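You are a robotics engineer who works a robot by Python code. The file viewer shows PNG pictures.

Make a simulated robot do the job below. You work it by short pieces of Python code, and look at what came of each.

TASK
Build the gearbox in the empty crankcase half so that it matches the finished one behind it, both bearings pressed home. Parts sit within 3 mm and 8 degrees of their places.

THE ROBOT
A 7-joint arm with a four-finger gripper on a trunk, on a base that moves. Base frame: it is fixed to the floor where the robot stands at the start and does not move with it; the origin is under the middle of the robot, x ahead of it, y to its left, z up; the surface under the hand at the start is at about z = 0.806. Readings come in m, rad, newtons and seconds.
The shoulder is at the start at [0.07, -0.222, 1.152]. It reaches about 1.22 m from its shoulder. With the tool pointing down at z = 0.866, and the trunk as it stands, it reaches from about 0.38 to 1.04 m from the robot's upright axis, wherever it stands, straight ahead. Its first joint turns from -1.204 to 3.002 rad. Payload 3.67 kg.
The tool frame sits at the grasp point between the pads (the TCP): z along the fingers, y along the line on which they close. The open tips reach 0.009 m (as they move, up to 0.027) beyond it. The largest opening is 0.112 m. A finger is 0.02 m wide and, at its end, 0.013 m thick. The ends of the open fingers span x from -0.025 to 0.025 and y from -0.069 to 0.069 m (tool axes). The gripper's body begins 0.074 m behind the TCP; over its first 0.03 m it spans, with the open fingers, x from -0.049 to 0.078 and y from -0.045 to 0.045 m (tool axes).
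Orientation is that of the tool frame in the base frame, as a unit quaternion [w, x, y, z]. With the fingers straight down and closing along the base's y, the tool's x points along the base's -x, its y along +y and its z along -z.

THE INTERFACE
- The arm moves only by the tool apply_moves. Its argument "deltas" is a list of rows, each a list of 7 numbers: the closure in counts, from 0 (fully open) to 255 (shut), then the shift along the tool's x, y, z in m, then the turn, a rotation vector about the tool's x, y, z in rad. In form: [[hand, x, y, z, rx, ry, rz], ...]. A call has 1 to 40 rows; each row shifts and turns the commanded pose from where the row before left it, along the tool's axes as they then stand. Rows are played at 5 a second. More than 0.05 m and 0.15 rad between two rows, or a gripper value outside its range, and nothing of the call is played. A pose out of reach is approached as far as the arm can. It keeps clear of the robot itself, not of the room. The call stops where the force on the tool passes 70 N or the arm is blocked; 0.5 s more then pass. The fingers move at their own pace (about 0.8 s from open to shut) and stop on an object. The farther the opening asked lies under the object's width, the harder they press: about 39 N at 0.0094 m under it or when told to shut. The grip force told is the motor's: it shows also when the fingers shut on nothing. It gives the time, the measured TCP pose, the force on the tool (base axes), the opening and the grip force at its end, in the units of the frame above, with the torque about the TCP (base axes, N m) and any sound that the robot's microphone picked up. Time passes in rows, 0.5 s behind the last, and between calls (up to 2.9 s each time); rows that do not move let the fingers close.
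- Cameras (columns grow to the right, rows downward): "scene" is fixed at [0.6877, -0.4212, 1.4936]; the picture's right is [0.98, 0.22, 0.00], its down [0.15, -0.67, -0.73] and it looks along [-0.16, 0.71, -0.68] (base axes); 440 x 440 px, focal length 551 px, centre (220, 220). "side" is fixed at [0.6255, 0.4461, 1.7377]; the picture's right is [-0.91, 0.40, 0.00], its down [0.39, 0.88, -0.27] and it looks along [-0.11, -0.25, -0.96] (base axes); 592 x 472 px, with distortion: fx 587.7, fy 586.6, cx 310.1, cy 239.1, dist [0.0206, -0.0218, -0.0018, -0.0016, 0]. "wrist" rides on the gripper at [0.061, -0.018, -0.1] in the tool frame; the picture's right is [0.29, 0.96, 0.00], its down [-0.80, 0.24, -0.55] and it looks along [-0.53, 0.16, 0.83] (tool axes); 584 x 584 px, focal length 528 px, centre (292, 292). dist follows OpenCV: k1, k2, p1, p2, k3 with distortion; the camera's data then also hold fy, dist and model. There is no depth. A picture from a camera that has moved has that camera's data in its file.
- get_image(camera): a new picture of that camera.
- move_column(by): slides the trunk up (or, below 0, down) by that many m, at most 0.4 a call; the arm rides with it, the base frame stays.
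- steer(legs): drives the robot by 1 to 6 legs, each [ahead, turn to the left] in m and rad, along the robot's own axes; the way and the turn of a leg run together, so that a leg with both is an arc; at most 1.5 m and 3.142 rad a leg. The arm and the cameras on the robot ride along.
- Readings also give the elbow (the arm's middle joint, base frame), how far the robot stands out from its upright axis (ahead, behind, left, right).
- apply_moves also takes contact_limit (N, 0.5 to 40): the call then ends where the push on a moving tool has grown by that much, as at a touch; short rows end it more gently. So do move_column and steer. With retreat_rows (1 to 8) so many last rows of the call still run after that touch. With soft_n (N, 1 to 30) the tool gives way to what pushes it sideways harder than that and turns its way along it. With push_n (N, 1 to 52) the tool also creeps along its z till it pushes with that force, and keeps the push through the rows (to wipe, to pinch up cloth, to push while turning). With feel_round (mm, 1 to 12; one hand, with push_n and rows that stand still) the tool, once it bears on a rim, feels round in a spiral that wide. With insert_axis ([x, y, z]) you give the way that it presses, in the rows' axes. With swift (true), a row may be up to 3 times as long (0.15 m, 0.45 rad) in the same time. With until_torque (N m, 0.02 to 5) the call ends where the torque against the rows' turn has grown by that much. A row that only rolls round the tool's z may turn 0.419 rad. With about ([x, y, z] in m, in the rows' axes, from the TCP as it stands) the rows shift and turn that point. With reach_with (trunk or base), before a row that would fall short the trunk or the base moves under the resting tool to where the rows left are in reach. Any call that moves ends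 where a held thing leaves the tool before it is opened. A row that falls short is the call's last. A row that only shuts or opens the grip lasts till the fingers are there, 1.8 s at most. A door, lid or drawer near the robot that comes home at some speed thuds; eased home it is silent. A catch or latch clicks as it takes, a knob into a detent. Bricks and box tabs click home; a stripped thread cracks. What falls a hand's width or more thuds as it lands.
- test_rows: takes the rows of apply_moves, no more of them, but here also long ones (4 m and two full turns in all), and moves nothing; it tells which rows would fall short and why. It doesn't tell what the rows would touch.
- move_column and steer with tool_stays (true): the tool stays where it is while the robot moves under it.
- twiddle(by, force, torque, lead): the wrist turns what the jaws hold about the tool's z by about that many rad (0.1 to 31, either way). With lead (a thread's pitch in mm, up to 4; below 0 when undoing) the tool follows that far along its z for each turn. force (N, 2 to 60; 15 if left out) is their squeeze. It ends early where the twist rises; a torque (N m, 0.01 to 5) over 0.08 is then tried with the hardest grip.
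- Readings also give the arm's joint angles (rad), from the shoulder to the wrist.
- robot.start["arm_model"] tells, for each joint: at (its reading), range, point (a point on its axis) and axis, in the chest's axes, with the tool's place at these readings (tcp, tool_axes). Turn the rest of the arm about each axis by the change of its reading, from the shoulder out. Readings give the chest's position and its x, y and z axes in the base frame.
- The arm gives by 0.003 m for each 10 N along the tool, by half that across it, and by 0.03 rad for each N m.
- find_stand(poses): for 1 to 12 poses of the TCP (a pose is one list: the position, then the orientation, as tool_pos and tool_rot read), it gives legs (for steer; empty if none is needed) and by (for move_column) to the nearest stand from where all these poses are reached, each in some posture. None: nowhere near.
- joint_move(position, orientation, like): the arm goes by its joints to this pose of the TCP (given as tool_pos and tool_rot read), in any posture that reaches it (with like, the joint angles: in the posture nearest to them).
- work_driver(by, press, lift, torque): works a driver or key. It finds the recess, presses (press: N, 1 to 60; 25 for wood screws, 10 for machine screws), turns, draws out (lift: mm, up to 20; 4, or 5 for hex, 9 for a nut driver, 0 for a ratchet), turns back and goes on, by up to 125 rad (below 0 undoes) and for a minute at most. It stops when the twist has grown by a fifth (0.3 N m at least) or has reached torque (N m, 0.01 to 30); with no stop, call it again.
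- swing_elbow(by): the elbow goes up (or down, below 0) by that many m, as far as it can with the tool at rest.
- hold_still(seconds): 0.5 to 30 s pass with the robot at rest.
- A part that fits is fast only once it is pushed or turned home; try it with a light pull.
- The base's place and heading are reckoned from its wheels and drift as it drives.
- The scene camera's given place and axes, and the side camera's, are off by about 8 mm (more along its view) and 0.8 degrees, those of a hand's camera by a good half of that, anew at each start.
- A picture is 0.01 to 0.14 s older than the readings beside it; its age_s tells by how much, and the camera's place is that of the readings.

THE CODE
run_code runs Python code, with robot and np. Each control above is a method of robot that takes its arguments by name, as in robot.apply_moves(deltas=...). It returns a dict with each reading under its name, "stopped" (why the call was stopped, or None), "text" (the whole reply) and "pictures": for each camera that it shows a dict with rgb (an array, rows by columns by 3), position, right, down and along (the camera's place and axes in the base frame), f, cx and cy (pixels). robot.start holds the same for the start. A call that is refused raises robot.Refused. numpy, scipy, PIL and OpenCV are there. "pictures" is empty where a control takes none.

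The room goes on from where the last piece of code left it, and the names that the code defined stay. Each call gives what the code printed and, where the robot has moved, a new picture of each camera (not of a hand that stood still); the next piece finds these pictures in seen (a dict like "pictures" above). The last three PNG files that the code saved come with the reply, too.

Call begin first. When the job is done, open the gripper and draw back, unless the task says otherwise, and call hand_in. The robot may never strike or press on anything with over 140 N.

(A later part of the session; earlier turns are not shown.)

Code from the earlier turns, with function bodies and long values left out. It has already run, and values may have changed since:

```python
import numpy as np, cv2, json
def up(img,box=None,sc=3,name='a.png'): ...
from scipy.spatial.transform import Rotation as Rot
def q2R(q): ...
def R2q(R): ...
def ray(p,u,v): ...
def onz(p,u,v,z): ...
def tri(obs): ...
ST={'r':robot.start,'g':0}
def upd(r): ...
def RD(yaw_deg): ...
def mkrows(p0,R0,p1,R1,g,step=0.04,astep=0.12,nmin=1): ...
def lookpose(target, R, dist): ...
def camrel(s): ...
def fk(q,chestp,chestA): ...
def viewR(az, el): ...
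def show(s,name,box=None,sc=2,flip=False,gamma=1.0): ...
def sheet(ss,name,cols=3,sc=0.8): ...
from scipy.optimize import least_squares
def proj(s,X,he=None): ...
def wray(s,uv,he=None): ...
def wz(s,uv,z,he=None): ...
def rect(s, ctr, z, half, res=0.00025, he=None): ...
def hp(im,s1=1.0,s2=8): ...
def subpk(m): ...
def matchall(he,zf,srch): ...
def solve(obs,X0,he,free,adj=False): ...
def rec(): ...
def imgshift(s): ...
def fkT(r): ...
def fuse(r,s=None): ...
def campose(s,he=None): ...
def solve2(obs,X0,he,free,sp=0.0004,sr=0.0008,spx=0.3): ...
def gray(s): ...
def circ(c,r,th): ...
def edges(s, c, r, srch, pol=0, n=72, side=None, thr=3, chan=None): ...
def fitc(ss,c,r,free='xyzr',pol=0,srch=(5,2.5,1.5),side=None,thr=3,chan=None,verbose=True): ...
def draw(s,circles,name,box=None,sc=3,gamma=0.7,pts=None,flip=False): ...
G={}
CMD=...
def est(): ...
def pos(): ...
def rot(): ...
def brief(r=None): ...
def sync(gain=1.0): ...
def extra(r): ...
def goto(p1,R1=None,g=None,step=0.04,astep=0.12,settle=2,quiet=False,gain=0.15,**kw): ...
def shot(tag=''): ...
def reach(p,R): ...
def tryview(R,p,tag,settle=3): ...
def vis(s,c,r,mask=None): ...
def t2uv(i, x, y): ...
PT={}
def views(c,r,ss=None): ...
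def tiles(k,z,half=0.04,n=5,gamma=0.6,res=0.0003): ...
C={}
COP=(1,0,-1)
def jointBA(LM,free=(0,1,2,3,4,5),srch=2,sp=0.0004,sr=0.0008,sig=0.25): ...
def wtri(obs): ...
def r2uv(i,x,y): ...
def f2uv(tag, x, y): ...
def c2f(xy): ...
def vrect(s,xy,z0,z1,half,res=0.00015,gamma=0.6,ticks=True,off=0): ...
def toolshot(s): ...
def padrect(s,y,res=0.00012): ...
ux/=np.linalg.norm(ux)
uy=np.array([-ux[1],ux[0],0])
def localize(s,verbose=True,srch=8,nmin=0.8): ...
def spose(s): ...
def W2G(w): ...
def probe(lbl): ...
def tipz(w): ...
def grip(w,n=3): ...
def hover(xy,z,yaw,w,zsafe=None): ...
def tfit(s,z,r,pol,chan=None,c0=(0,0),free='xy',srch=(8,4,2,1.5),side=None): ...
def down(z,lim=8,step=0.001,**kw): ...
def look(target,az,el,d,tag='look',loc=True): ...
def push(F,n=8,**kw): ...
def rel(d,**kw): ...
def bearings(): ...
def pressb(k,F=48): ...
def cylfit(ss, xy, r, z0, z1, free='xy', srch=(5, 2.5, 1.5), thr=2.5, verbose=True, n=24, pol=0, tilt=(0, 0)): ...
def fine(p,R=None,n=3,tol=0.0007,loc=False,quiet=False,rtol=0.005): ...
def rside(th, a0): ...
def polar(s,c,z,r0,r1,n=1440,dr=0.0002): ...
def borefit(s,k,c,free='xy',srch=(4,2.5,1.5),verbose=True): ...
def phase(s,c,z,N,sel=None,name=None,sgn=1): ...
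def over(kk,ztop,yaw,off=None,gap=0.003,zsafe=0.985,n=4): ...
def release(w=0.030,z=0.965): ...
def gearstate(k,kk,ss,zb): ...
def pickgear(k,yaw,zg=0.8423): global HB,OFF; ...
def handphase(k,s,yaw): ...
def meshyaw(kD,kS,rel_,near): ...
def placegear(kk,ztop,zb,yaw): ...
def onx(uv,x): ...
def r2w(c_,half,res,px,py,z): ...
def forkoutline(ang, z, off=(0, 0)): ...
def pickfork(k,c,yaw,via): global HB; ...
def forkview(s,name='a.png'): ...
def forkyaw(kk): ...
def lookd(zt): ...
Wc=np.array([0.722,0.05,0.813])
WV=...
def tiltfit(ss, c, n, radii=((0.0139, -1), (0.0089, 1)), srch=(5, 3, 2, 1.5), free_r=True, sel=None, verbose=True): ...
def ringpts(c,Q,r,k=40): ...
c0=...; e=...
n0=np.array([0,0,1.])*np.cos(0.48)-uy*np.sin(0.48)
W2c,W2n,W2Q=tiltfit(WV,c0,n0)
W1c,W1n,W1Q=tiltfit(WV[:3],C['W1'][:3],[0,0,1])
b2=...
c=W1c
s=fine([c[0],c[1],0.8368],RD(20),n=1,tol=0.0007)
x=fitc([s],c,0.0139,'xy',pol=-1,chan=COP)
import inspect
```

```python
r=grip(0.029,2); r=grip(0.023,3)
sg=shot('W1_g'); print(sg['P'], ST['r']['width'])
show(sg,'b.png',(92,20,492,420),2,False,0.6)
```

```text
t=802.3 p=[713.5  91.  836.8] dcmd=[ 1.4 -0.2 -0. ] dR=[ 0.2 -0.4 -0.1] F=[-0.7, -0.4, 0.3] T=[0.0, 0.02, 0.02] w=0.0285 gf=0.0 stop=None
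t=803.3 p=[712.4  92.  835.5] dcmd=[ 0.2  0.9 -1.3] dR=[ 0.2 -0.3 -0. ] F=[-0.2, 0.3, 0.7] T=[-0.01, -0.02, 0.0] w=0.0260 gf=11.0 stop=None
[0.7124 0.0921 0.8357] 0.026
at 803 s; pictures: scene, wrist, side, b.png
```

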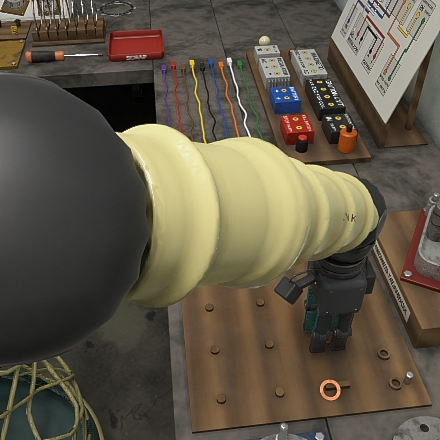

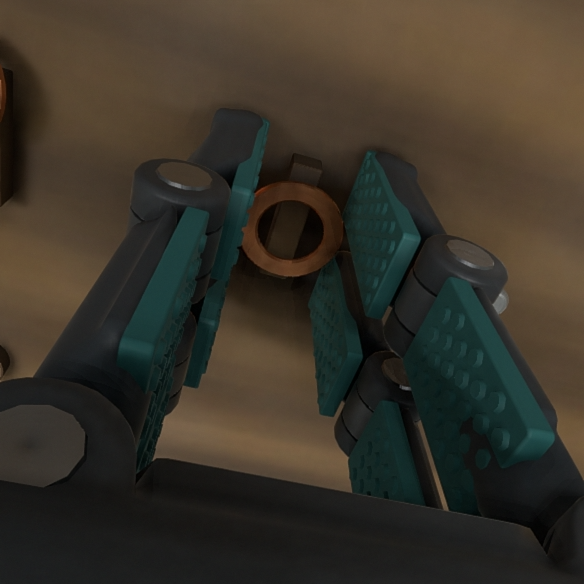

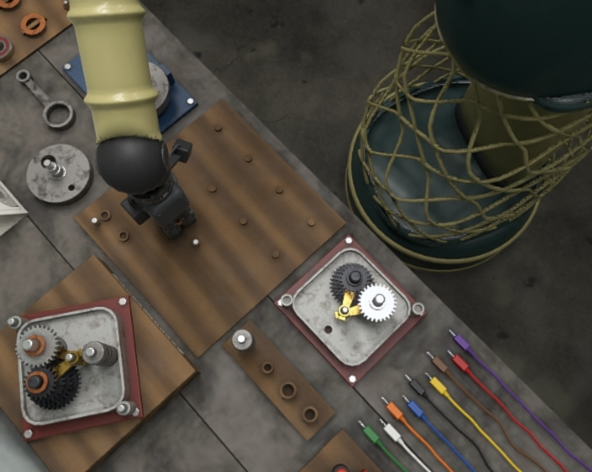

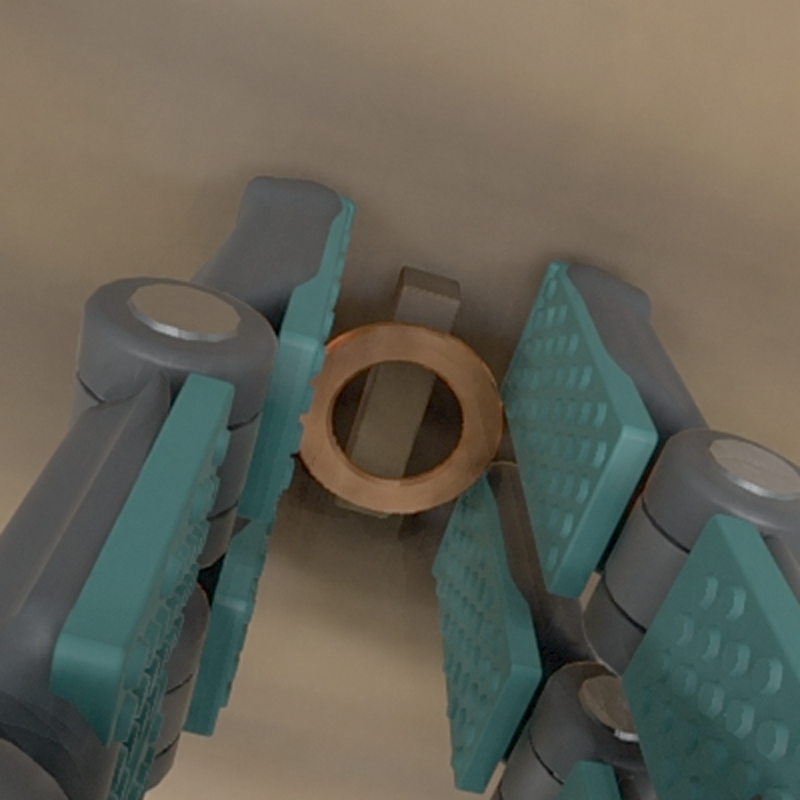

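```python
r=grip(0.0195,3)
sg=shot('W1_g'); HB=sg['P'][2]-0.8137; print('HB',HB)
r=rel([0,0,0.012],step=0.003,contact_limit=12,quiet=True)
r=rel([0,0,0.04],step=0.012)
s=shot('W1_h'); t=toolshot(s)
H=fitc([t],[0,-0.0002,HB-0.002,0.00885][:3],0.00885,'xyz',pol=0,srch=(4,3,2))
H2=fitc([t],[0,-0.0002,HB-0.002],0.014,'xyz',pol=0,srch=(4,3,2))
draw(t,[H,H2],'a.png',(192,130,392,330),4,0.6)
```

```text
t=804.3 p=[712.4  92.  835.5] dcmd=[ 0.2  0.8 -1.3] dR=[ 0.2 -0.3 -0. ] F=[0.0, -1.0, 0.8] T=[0.01, 0.01, -0.04] w=0.0260 gf=22.0 stop=None
HB 0.021953829942643055
t=807.3 p=[712.2  92.7 889.2] dcmd=[0.  1.6 0.4] dR=[ 0.2 -0.2 -0.1] F=[0.7, -0.1, 0.5] T=[-0.03, 0.0, -0.01] w=0.0260 gf=22.1 stop=None
circle [-0.95  0.05 22.48  8.85] n 72 med 0.083
circle [ 0.11 -0.36 20.28 14.  ] n 60 med 0.105
at 807 s; pictures: scene, wrist, side, a.png
```

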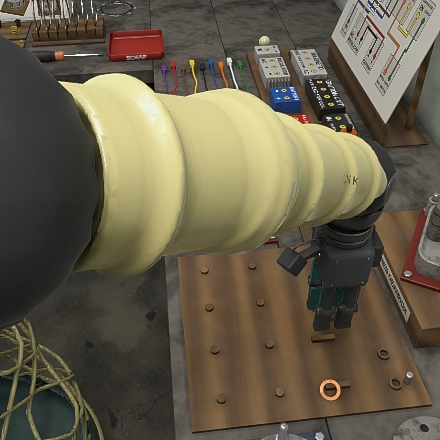

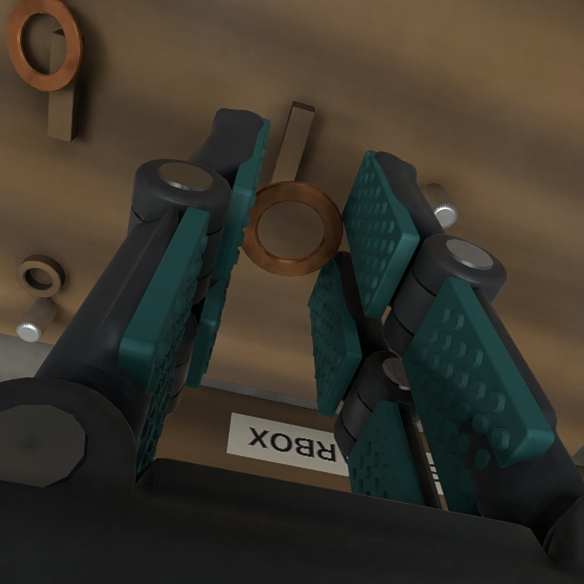

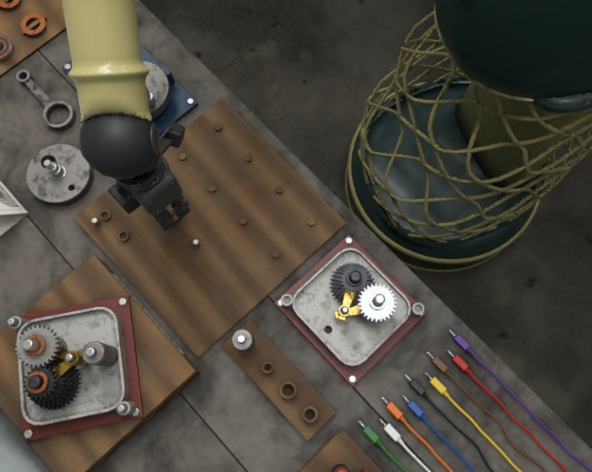

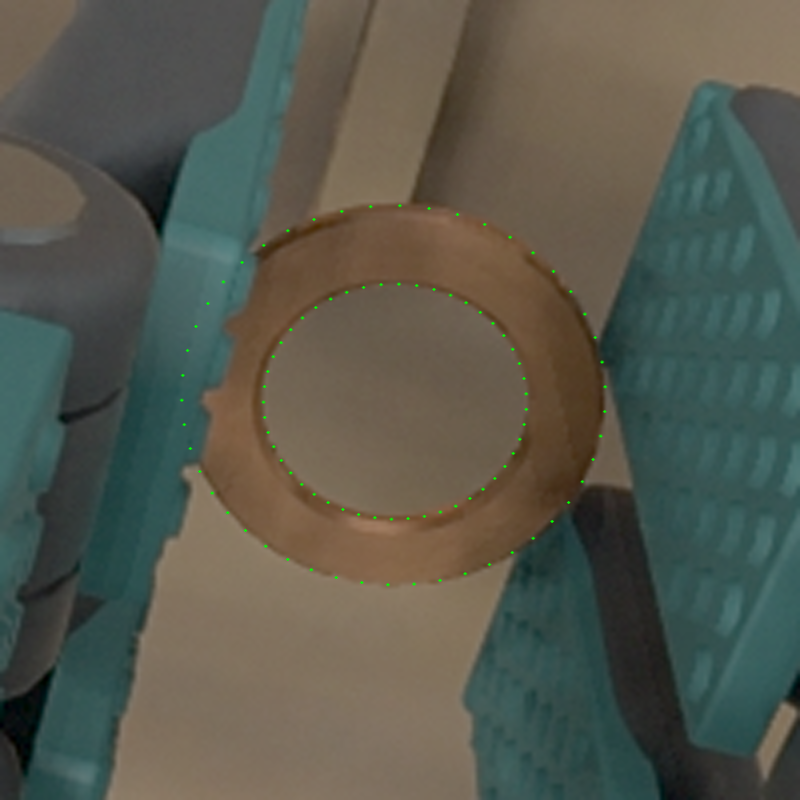

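```python
tg,s=over('pb',0.9058,79)
pm,Rm=spose(s); print(pm, tg)
draw(s,[[*G['pb'][:2],0.9058,0.0074]],'a.png',(142,80,442,380),3,0.6)
```

```text
t=811.6 p=[493.1 310.9 940.8] dcmd=[-0.9  1.1  1. ] dR=[-0.1  0.   0. ] F=[-0.1, 0.2, 0.3] T=[0.03, -0.03, -0.02] w=0.0255 gf=21.9 stop=None
fine it 4 err [-0.39 -0.3  -0.54] rot [ 0.6 -8.   0.7] loc
[0.4936 0.3095 0.9302] [0.494  0.3098 0.    ]
at 815 s; pictures: scene, wrist, side, a.png
```

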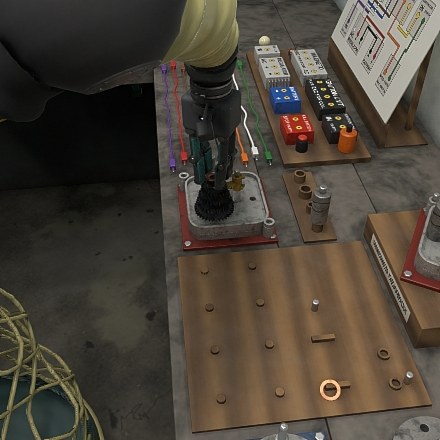

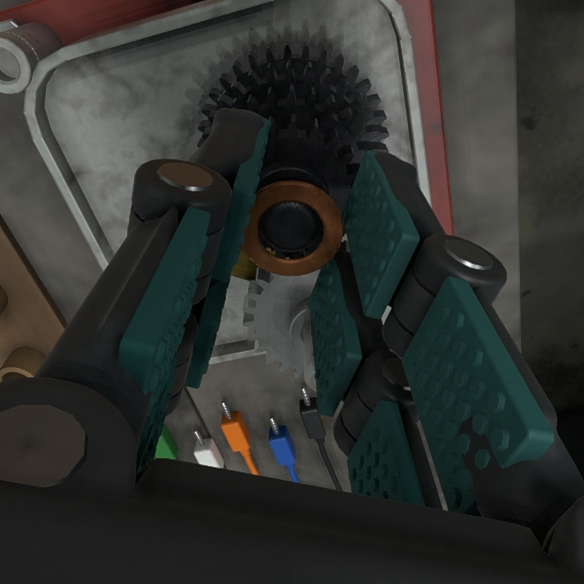

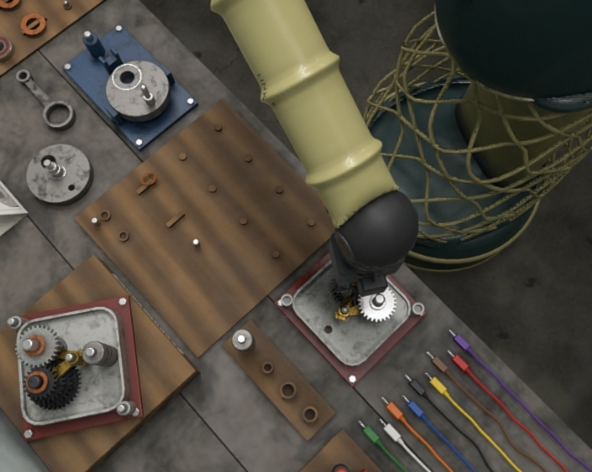

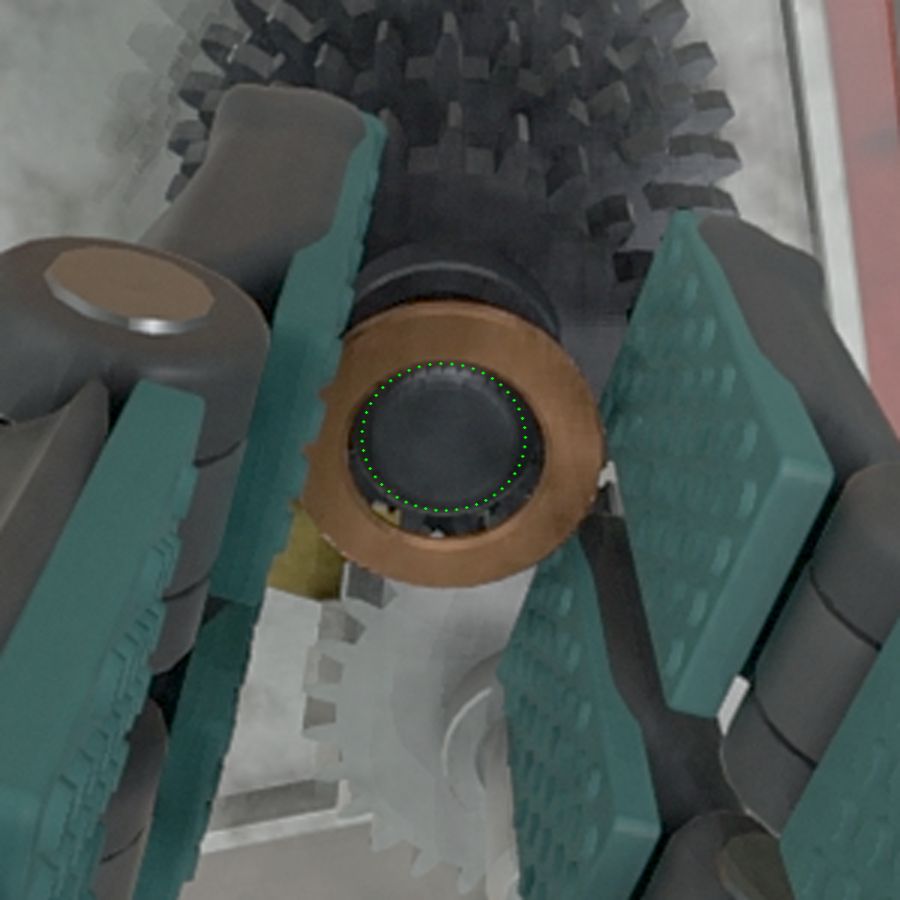

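```python
r=down(0.8938-0.001+HB,4,0.001)
s=shot('in'); localize(s); e=spose(s)[0]*1e3-[*tg[:2]*1e3,HB*1e3]; print('xy err, bottom z',e)
show(s,'b.png',(142,80,442,380),3,False,0.6)
```

```text
t=818.5 p=[494.  309.9 916.6] dcmd=[-0.   0.1  0. ] dR=[ 0.1 -0.5 -0. ] F=[0.3, 1.3, 0.0] T=[-0.01, 0.0, -0.01] w=0.0255 gf=20.7 stop=stopped in row 18: the force on the tool changed by as much as was asked; the commanded pose now lies on the row's line, as far along as the tool got
loc n=22 adj=[-0.03 -0.31  0.32 -0.18  0.02  0.29] med=0.26px
xy err, bottom z [ -0.2664  -0.5699 894.7115]
at 819 s; pictures: scene, wrist, side, b.png
```

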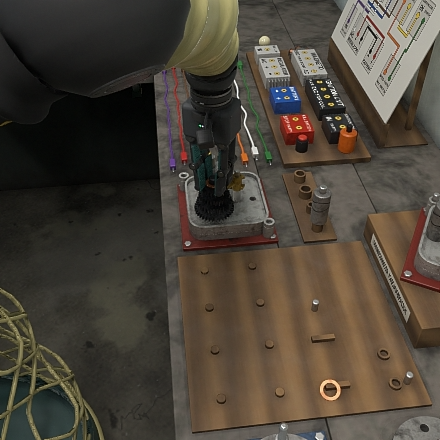

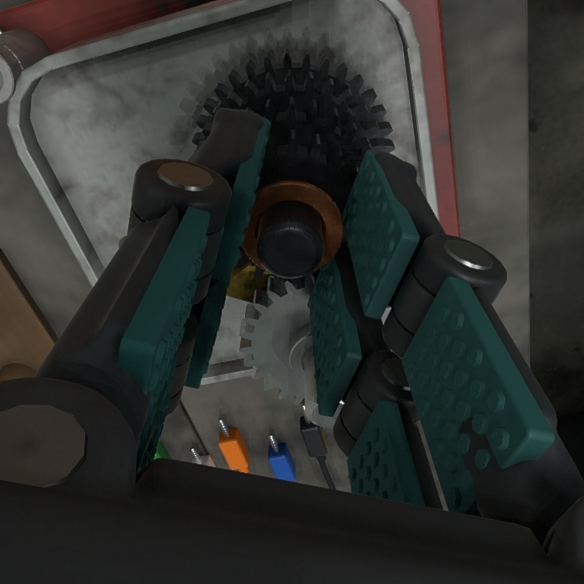

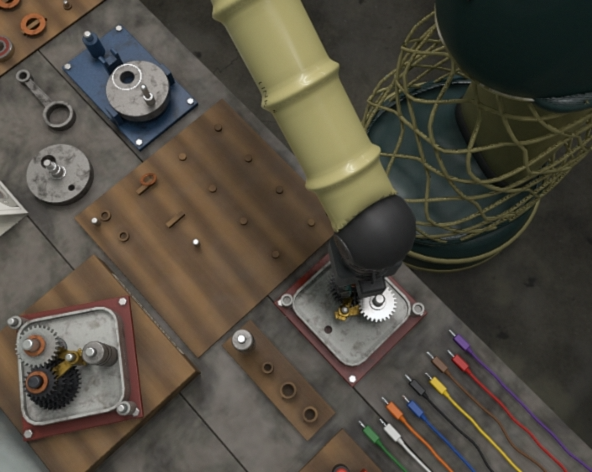

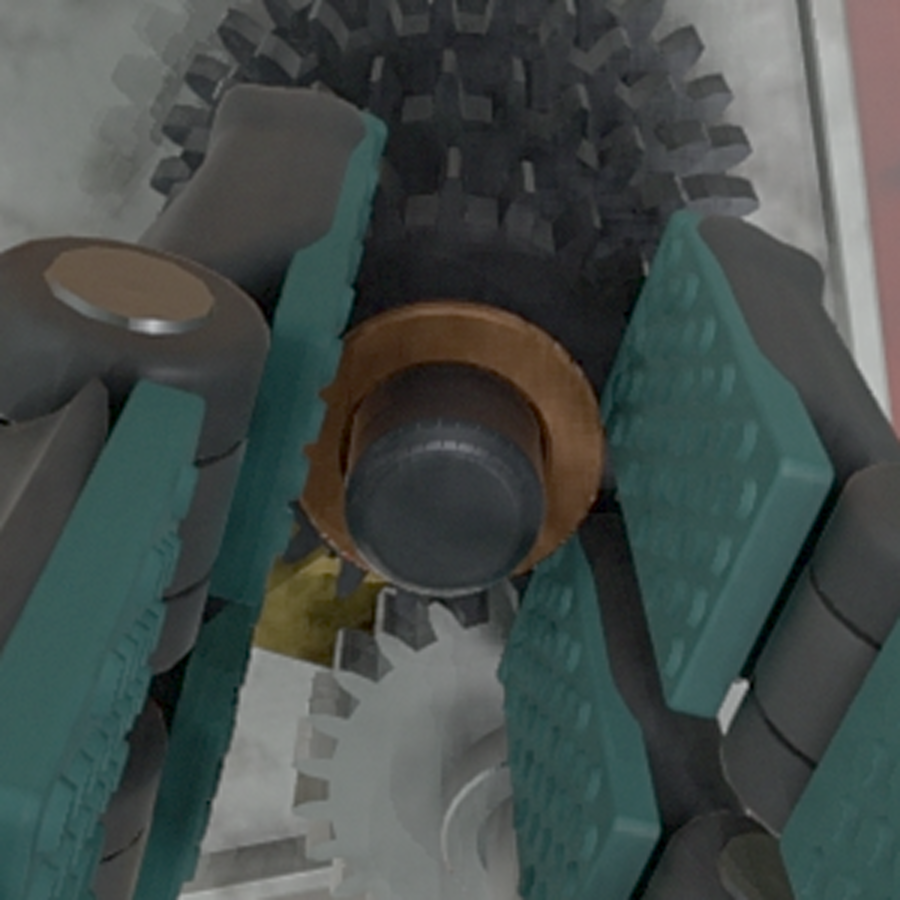

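```python
r=release(0.034,0.965)
s=shot('W1_done'); localize(s)
H=fitc([s],[*G['pb'][:2],0.8955],0.014,'xyz',pol=0,srch=(4,3,2),chan=COP)
draw(s,[H],'a.png',(142,40,442,340),3,0.6)
```

```text
t=819.5 p=[494.  310.  916.5] dcmd=[-0.   0.2 -0. ] dR=[ 0.1 -0.5 -0. ] F=[-1.0, 0.5, -0.3] T=[0.0, -0.04, 0.01] w=0.0337 gf=0.1 stop=None
loc n=25 adj=[ 0.12 -0.08  0.51 -0.08 -0.15  0.12] med=0.16px
circle [494.41 309.01 896.62  14.  ] n 72 med 0.051
at 822 s; pictures: scene, wrist, side, a.png
```

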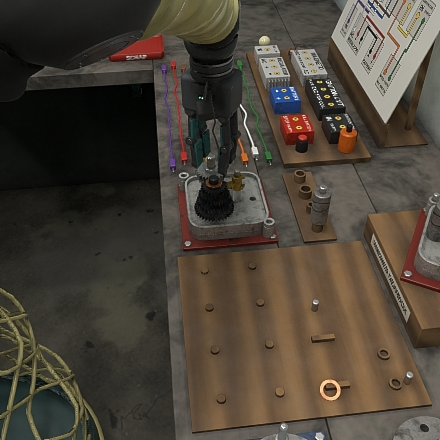

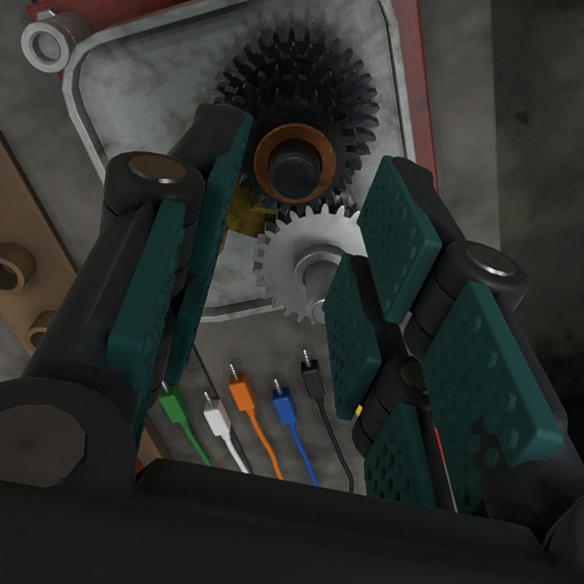

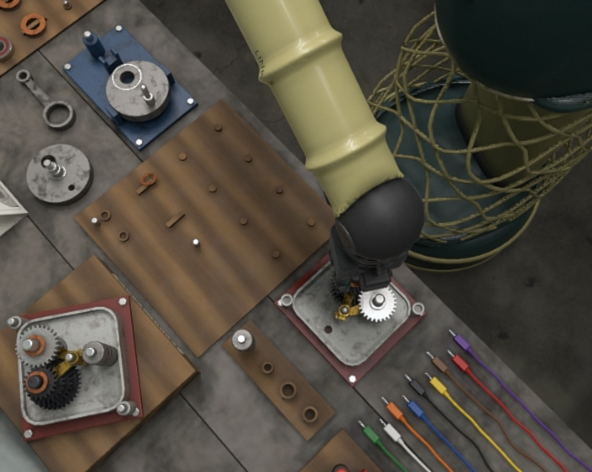

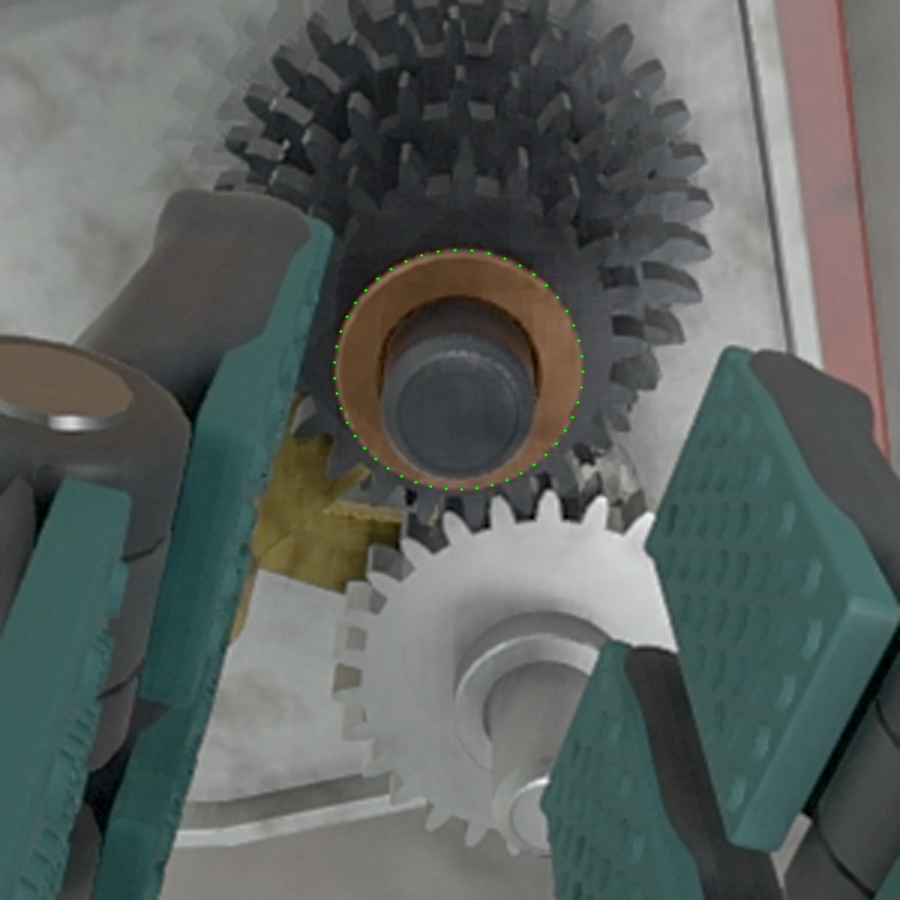

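```python
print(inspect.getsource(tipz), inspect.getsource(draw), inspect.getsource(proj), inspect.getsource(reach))
hdir=-W2n[:2]/np.linalg.norm(W2n[:2]); yawW=np.degrees(np.arctan2(hdir[1],hdir[0])); print('yaw',yawW, tipz(0.028),tipz(0.036))
W2m=W2c-0.001*W2n
OFFW=np.array([-0.017,-0.0002,0])
RW=RD(yawW); tgW=np.r_[W2m[:2],0]-RW@OFFW
hover(tgW,0.862,yawW,0.036,zsafe=0.985)
s=fine([tgW[0],tgW[1],0.853],RW,n=2)
c_,n_,Q_=tiltfit([s],W2c,W2n,free_r=False)
show(s,'b.png',(142,100,442,400),3,False,0.6)
```

```text
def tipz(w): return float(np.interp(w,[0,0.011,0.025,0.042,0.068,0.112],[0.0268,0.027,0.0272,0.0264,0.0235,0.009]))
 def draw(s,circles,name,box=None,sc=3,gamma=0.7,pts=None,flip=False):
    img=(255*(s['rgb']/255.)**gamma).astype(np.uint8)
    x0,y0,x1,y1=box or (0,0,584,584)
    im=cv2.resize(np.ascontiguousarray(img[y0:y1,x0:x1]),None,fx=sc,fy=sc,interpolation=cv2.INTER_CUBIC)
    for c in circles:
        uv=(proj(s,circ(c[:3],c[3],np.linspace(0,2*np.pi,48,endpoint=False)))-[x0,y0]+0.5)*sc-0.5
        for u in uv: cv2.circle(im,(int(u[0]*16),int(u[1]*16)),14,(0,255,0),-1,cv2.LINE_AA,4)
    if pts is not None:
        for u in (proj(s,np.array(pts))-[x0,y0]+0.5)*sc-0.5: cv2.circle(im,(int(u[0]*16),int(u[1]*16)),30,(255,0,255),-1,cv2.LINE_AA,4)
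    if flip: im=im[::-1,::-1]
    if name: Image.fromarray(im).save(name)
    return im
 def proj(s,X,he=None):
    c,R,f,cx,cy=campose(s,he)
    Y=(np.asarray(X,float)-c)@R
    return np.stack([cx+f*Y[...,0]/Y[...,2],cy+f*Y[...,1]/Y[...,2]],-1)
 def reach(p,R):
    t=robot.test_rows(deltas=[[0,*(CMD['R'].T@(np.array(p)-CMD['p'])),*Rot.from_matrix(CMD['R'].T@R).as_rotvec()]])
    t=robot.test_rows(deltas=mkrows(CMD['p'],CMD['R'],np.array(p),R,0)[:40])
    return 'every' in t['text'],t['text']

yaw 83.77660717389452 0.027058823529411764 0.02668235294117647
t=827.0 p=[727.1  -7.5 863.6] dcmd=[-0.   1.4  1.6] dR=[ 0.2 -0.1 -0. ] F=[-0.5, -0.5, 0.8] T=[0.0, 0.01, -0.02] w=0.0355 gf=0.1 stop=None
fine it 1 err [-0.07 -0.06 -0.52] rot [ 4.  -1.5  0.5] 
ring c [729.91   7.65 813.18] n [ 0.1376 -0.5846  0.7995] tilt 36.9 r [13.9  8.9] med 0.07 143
at 828 s; pictures: scene, wrist, side, b.png
```

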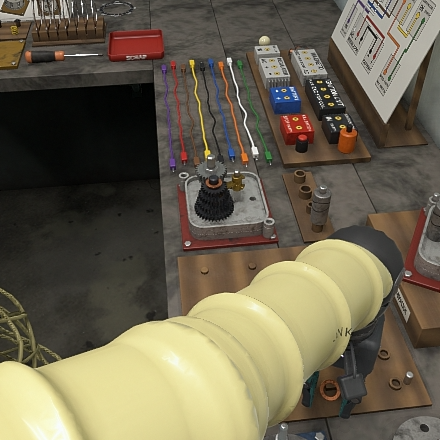

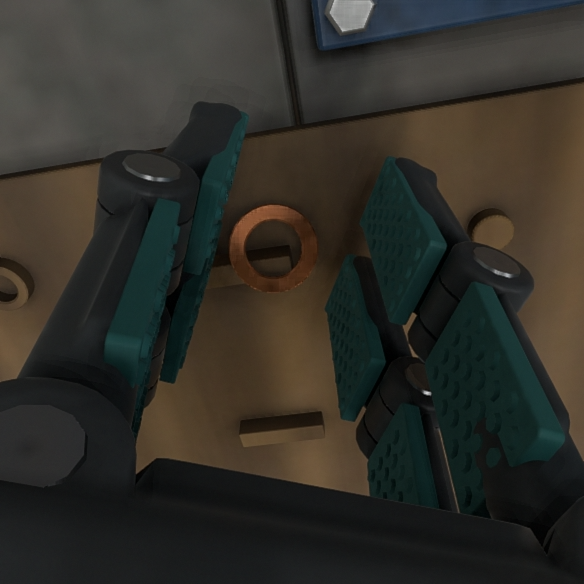

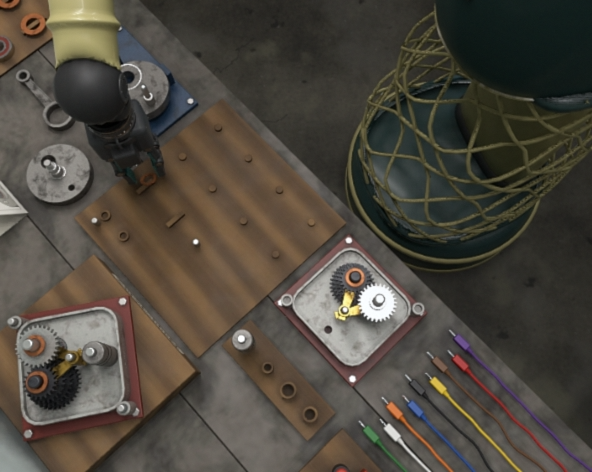

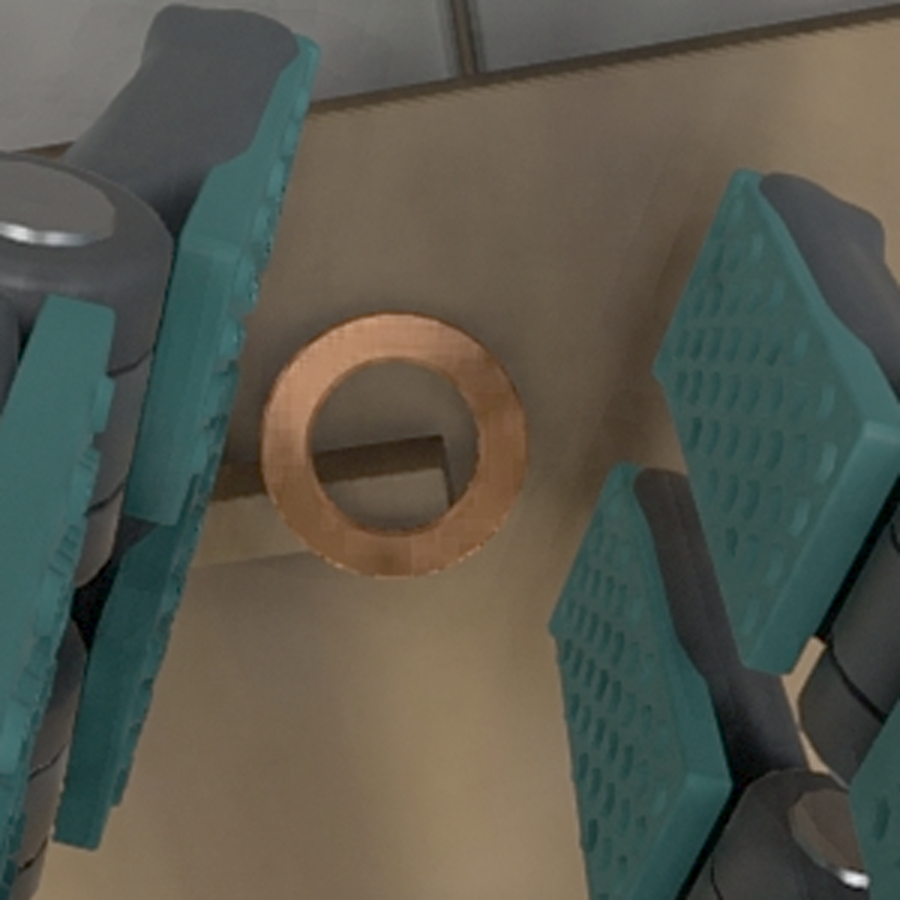

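```python
pm,Rm=spose(s)
def px(u,v,x0=142,y0=100,sc=3): return np.array([[x0+(u+0.5)/sc-0.5,y0+(v+0.5)/sc-0.5]])
for nm,(u,v),z in [('nb',(220,466),0.806),('nb_end',(442,436),0.806),('nt',(215,502),0.814),('nt_end',(445,468),0.814),('ft',(192,568),0.814),('ft2',(303,550),0.814)]:
    X=wz(s,px(u,v),z)[0]; print(nm,np.round(Rm.T@(X-pm)*1e3,1))
print('washer',np.round(Rm.T@(c_-pm)*1e3,1))
```

```text
nb [-28.7 -17.7  46.6]
nb_end [-18.    4.6  46.5]
nt [-28.3 -17.3  38.6]
nt_end [-17.3   4.8  38.5]
ft [-37.3 -18.   38.7]
ft2 [-31.5  -7.   38.6]
washer [-16.7  -1.   39.4]
at 828 s; pictures: none, as the robot has not moved
```

```python
W2b=np.array([0.7296,0.0076,0.812])
OFFW=np.array([-0.018,-0.0002,0]); tgW=np.r_[W2b[:2],0]-RW@OFFW
s=fine([tgW[0],tgW[1],0.846],RW,n=2,tol=0.0005)
r=down(0.8357,3,0.001)
s=fine([tgW[0],tgW[1],0.8357],RW,n=2,tol=0.0006)
pm,Rm=spose(s)
c_,n_,Q_=tiltfit([s],W2c,W2n,free_r=False); print('washer',np.round(Rm.T@(c_-pm)*1e3,1))
brief()
show(s,'b.png',(142,140,442,440),3,False,0.6)
```

```text
fine it 2 err [-0.5  -0.98 -0.45] rot [-4.2 -3.4  1.4] 
t=831.9 p=[727.8 -12.  834.5] dcmd=[ 0.4 -1.8 -1.2] dR=[-0.4 -0.2  0.1] F=[0.0, -0.5, -0.6] T=[-0.02, 0.01, -0.02] w=0.0355 gf=0.1 stop=None
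fine it 2 err [0.65 0.18 0.88] rot [ 4.2 -1.5  1.5] 
ring c [729.06   6.93 813.35] n [-0.0217 -0.3731  0.9275] tilt 21.9 r [13.9  8.9] med 0.06 134
washer [-16.9   0.9  23.3]
t=833.3 p=[728.1 -10.3 836.7] dcmd=[ 0.7 -0.   1. ] dR=[ 0.2 -0.1  0.1] F=[-0.1, -0.7, 0.0] T=[-0.01, -0.05, 0.02] w=0.0355 gf=0.1 stop=None
at 833 s; pictures: scene, wrist, side, b.png
```

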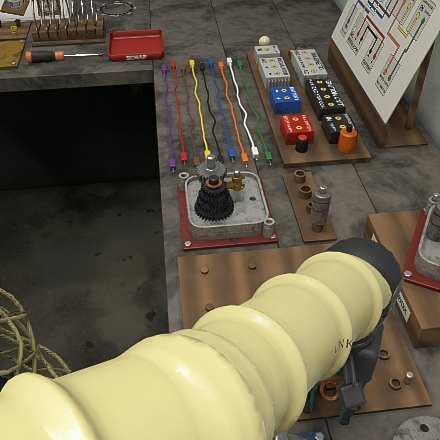

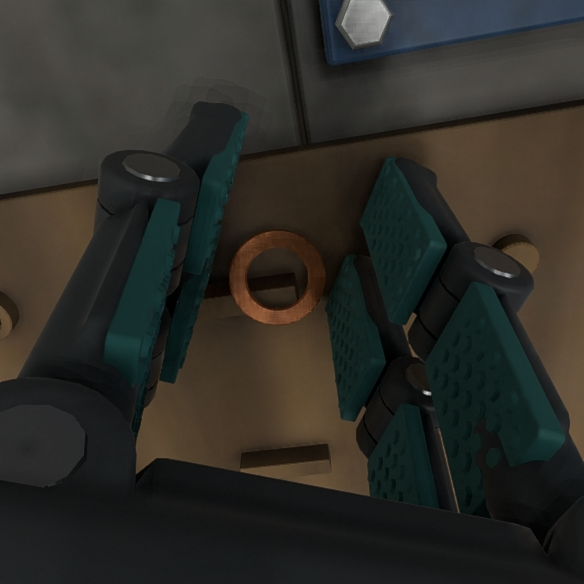

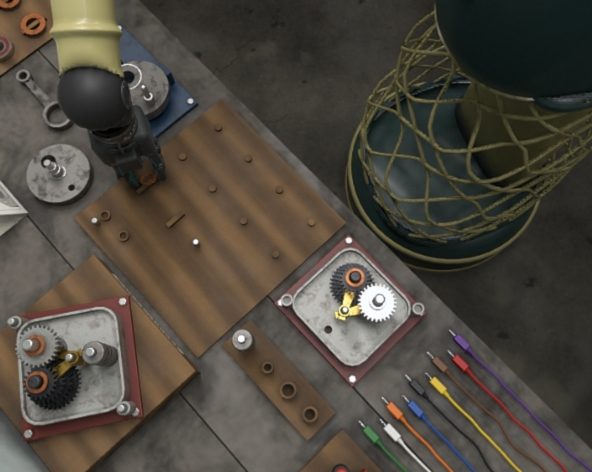

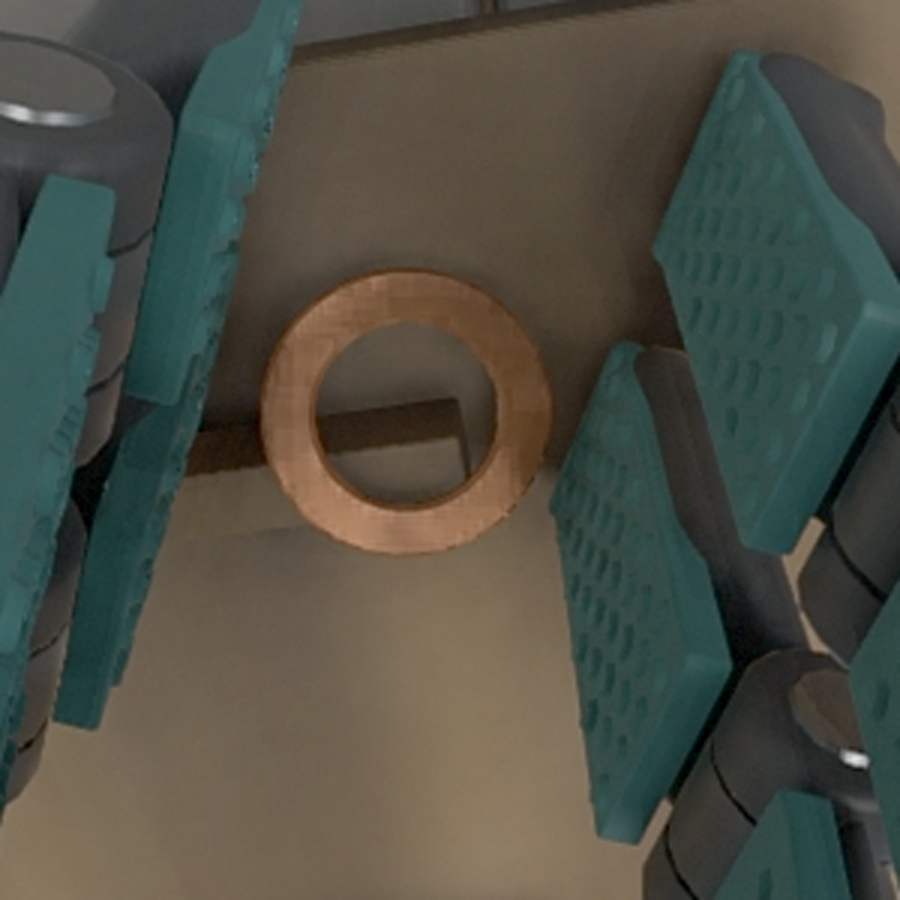

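```python
tgW=tgW+RW@np.array([0,0.0005,0])
s=fine([tgW[0],tgW[1],0.8355],RW,n=3,tol=0.0006)
pm,Rm=spose(s)
c_,n_,Q_=tiltfit([s],W2c,W2n,free_r=False); wl=Rm.T@(c_-pm); print('washer',np.round(wl*1e3,1)); brief()
if abs(wl[1])<0.0013 and wl[2]<0.0236:
    r=grip(0.031,2); r=grip(0.0245,3)
    s=shot('W2_g'); pm,Rm=spose(s)
    c_,n_,Q_=tiltfit([s],c_,W2n,free_r=False); wl=Rm.T@(c_-pm); print('washer',np.round(wl*1e3,1))
show(s,'b.png',(142,140,442,440),3,False,0.6)
```

```text
fine it 3 err [1.32 0.01 0.25] rot [-4.3  3.5  0.9] 
ring c [729.95   6.57 811.99] n [-0.0327 -0.3971  0.9172] tilt 23.5 r [13.9  8.9] med 0.056 138
washer [-17.    0.1  23.7]
t=835.6 p=[728.2 -10.1 835.7] dcmd=[1.3 0.1 0.2] dR=[-0.3  0.2  0. ] F=[-1.0, 0.0, 0.1] T=[-0.02, 0.03, -0.02] w=0.0355 gf=0.0 stop=None
at 836 s; pictures: scene, wrist, side, b.png
```

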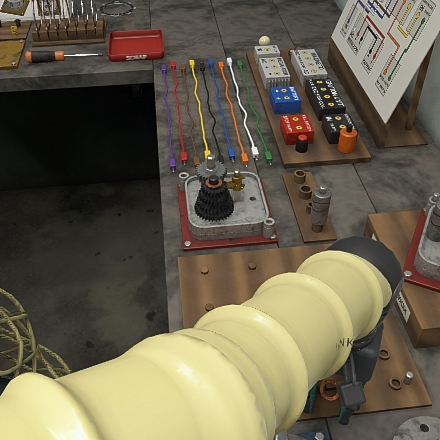

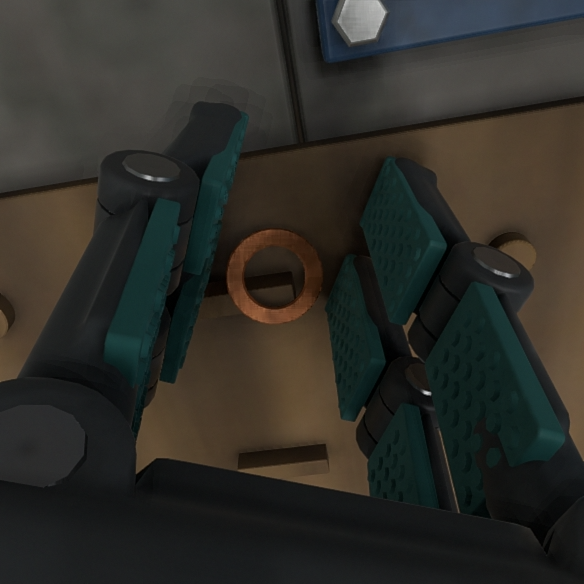

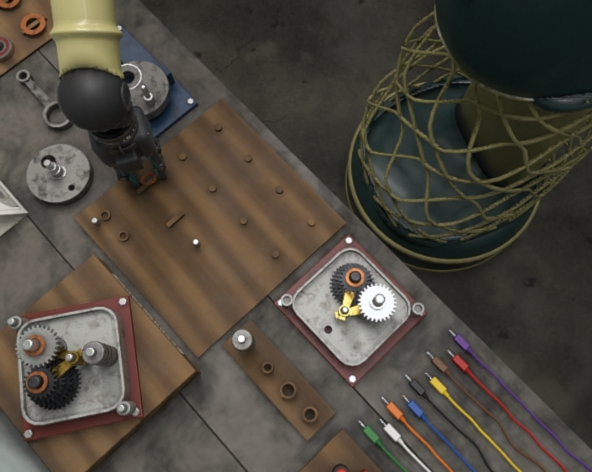

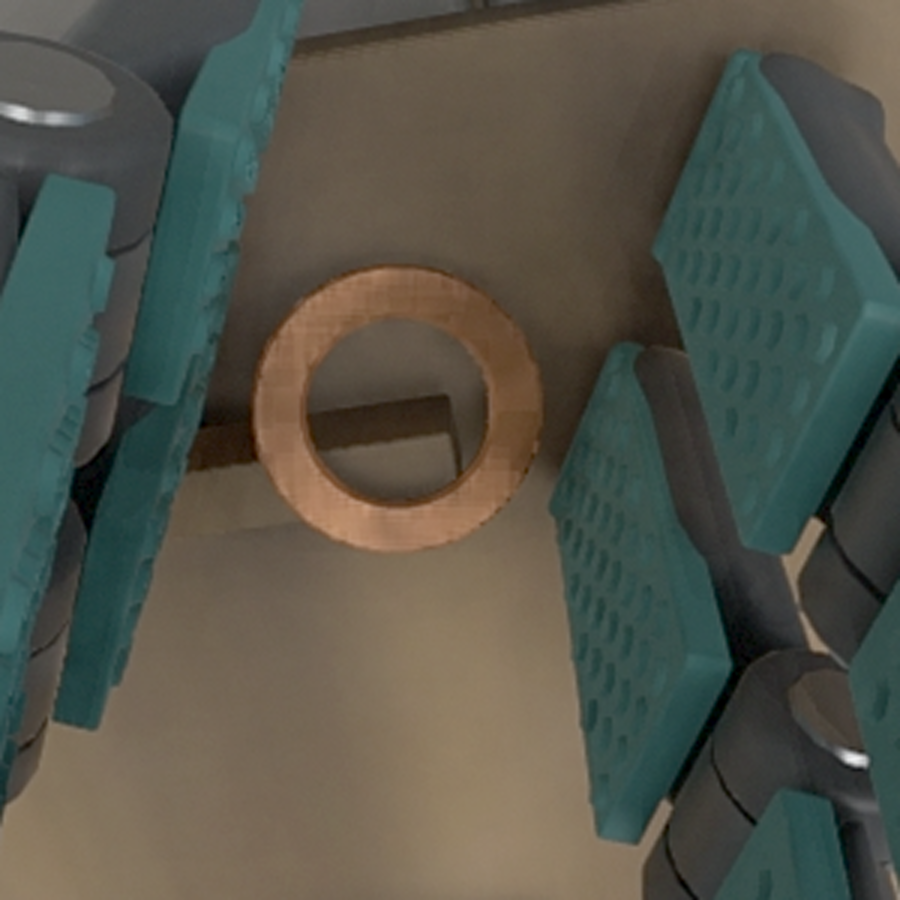

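```python
r=down(CMD['p'][2]-0.001,3,0.001)
s=shot('W2_p'); pm,Rm=spose(s)
c_,n_,Q_=tiltfit([s],W2c,W2n,free_r=False); wl=Rm.T@(c_-pm); print('washer',np.round(wl*1e3,1))
if abs(wl[1])<0.0016 and wl[2]<0.024:
    r=grip(0.031,2); r=grip(0.0245,3)
    s=shot('W2_g'); pm,Rm=spose(s)
    c_,n_,Q_=tiltfit([s],c_,W2n,free_r=False); wl=Rm.T@(c_-pm); print('washer',np.round(wl*1e3,1))
show(s,'b.png',(142,140,442,440),3,False,0.6)
```

```text
t=836.6 p=[727.   -9.8 835.2] dcmd=[0.  0.4 0.7] dR=[-0.2  0.2  0.1] F=[-0.1, 0.3, 0.2] T=[0.01, 0.0, 0.0] w=0.0355 gf=0.1 stop=None
ring c [729.2    7.35 812.18] n [-0.0148 -0.386   0.9224] tilt 22.7 r [13.9  8.9] med 0.057 137
washer [-17.6  -0.6  22.9]
t=837.4 p=[727.6 -10.3 835.2] dcmd=[ 0.7 -0.1  0.7] dR=[-0.2  0.2  0.1] F=[0.8, -0.3, -0.1] T=[0.02, -0.01, -0.01] w=0.0307 gf=0.1 stop=None
t=838.4 p=[727.3 -10.1 834.3] dcmd=[ 0.3  0.1 -0.2] dR=[-0.1  0.3  0.1] F=[0.6, -0.4, 0.0] T=[0.0, -0.02, -0.01] w=0.0282 gf=8.8 stop=None
ring c [729.4    7.37 811.8 ] n [ 0.1899 -0.609   0.7701] tilt 39.6 r [13.9  8.9] med 0.092 137
washer [-17.8  -0.2  22.8]
at 838 s; pictures: scene, wrist, side, b.png
```

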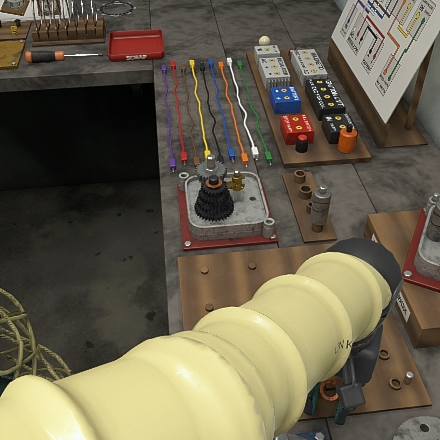

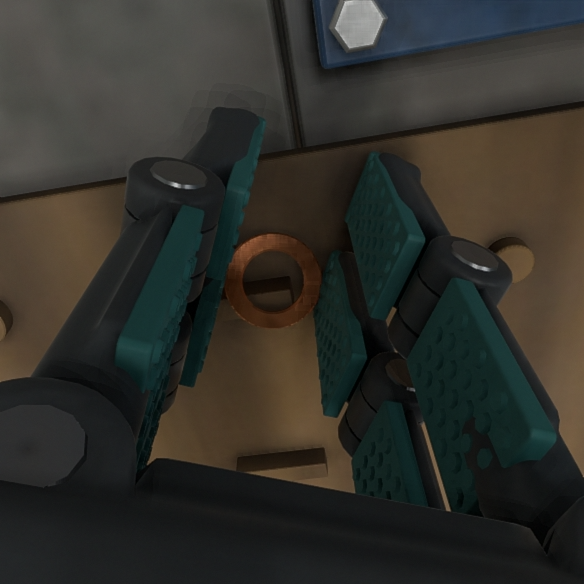

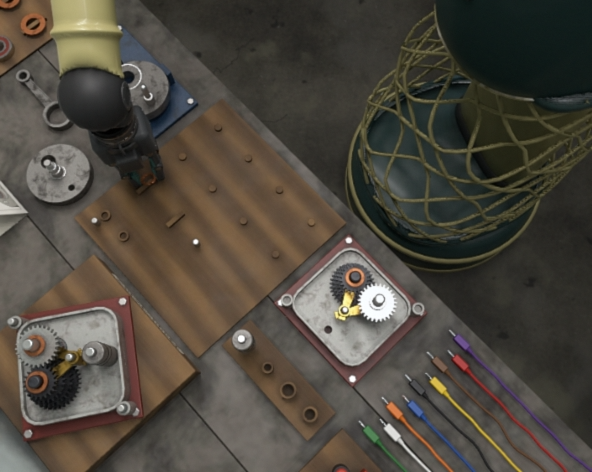

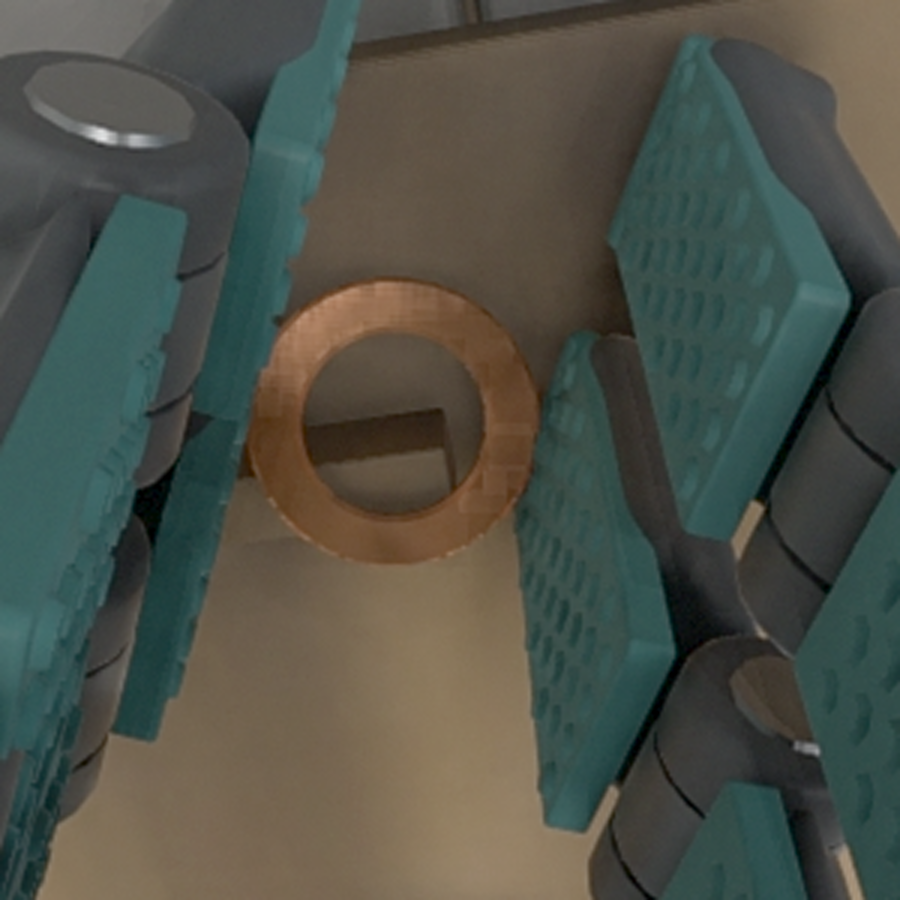

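```python
r=grip(0.021,3)
r=rel([0,0,0.012],step=0.002,contact_limit=10,quiet=True)
r=rel([0,0,0.03],step=0.01)
s=shot('W2_h'); t=toolshot(s)
nt=RW.T@W2n; print('expected n tool',nt)
ct,nt2,_=tiltfit([t],wl,-nt,free_r=False)
ct,nt2,_=tiltfit([t],wl,[0,0,1],free_r=False)
show(s,'b.png',(182,190,372,380),5,False,0.6)
```

```text
t=839.4 p=[727.3  -9.7 835.4] dcmd=[0.3 0.5 0.9] dR=[-0.1  0.3  0.1] F=[0.1, 0.3, -0.5] T=[-0.02, 0.01, -0.03] w=0.0282 gf=22.0 stop=None
t=842.8 p=[727.   -9.9 875.8] dcmd=[ 0.   0.3 -0.7] dR=[-0.1  0.3  0. ] F=[0.1, -0.1, 0.7] T=[-0.01, 0.0, -0.02] w=0.0282 gf=22.3 stop=None
expected n tool [ 0.4104  0.     -0.9119]
ring c [-18.06  -0.34  22.71] n [-0.496   0.325   0.8052] tilt 36.4 r [13.9  8.9] med 0.085 66
ring c [-18.04  -0.35  22.69] n [-0.4966  0.3259  0.8045] tilt 36.4 r [13.9  8.9] med 0.084 66
at 843 s; pictures: scene, wrist, side, b.png
```

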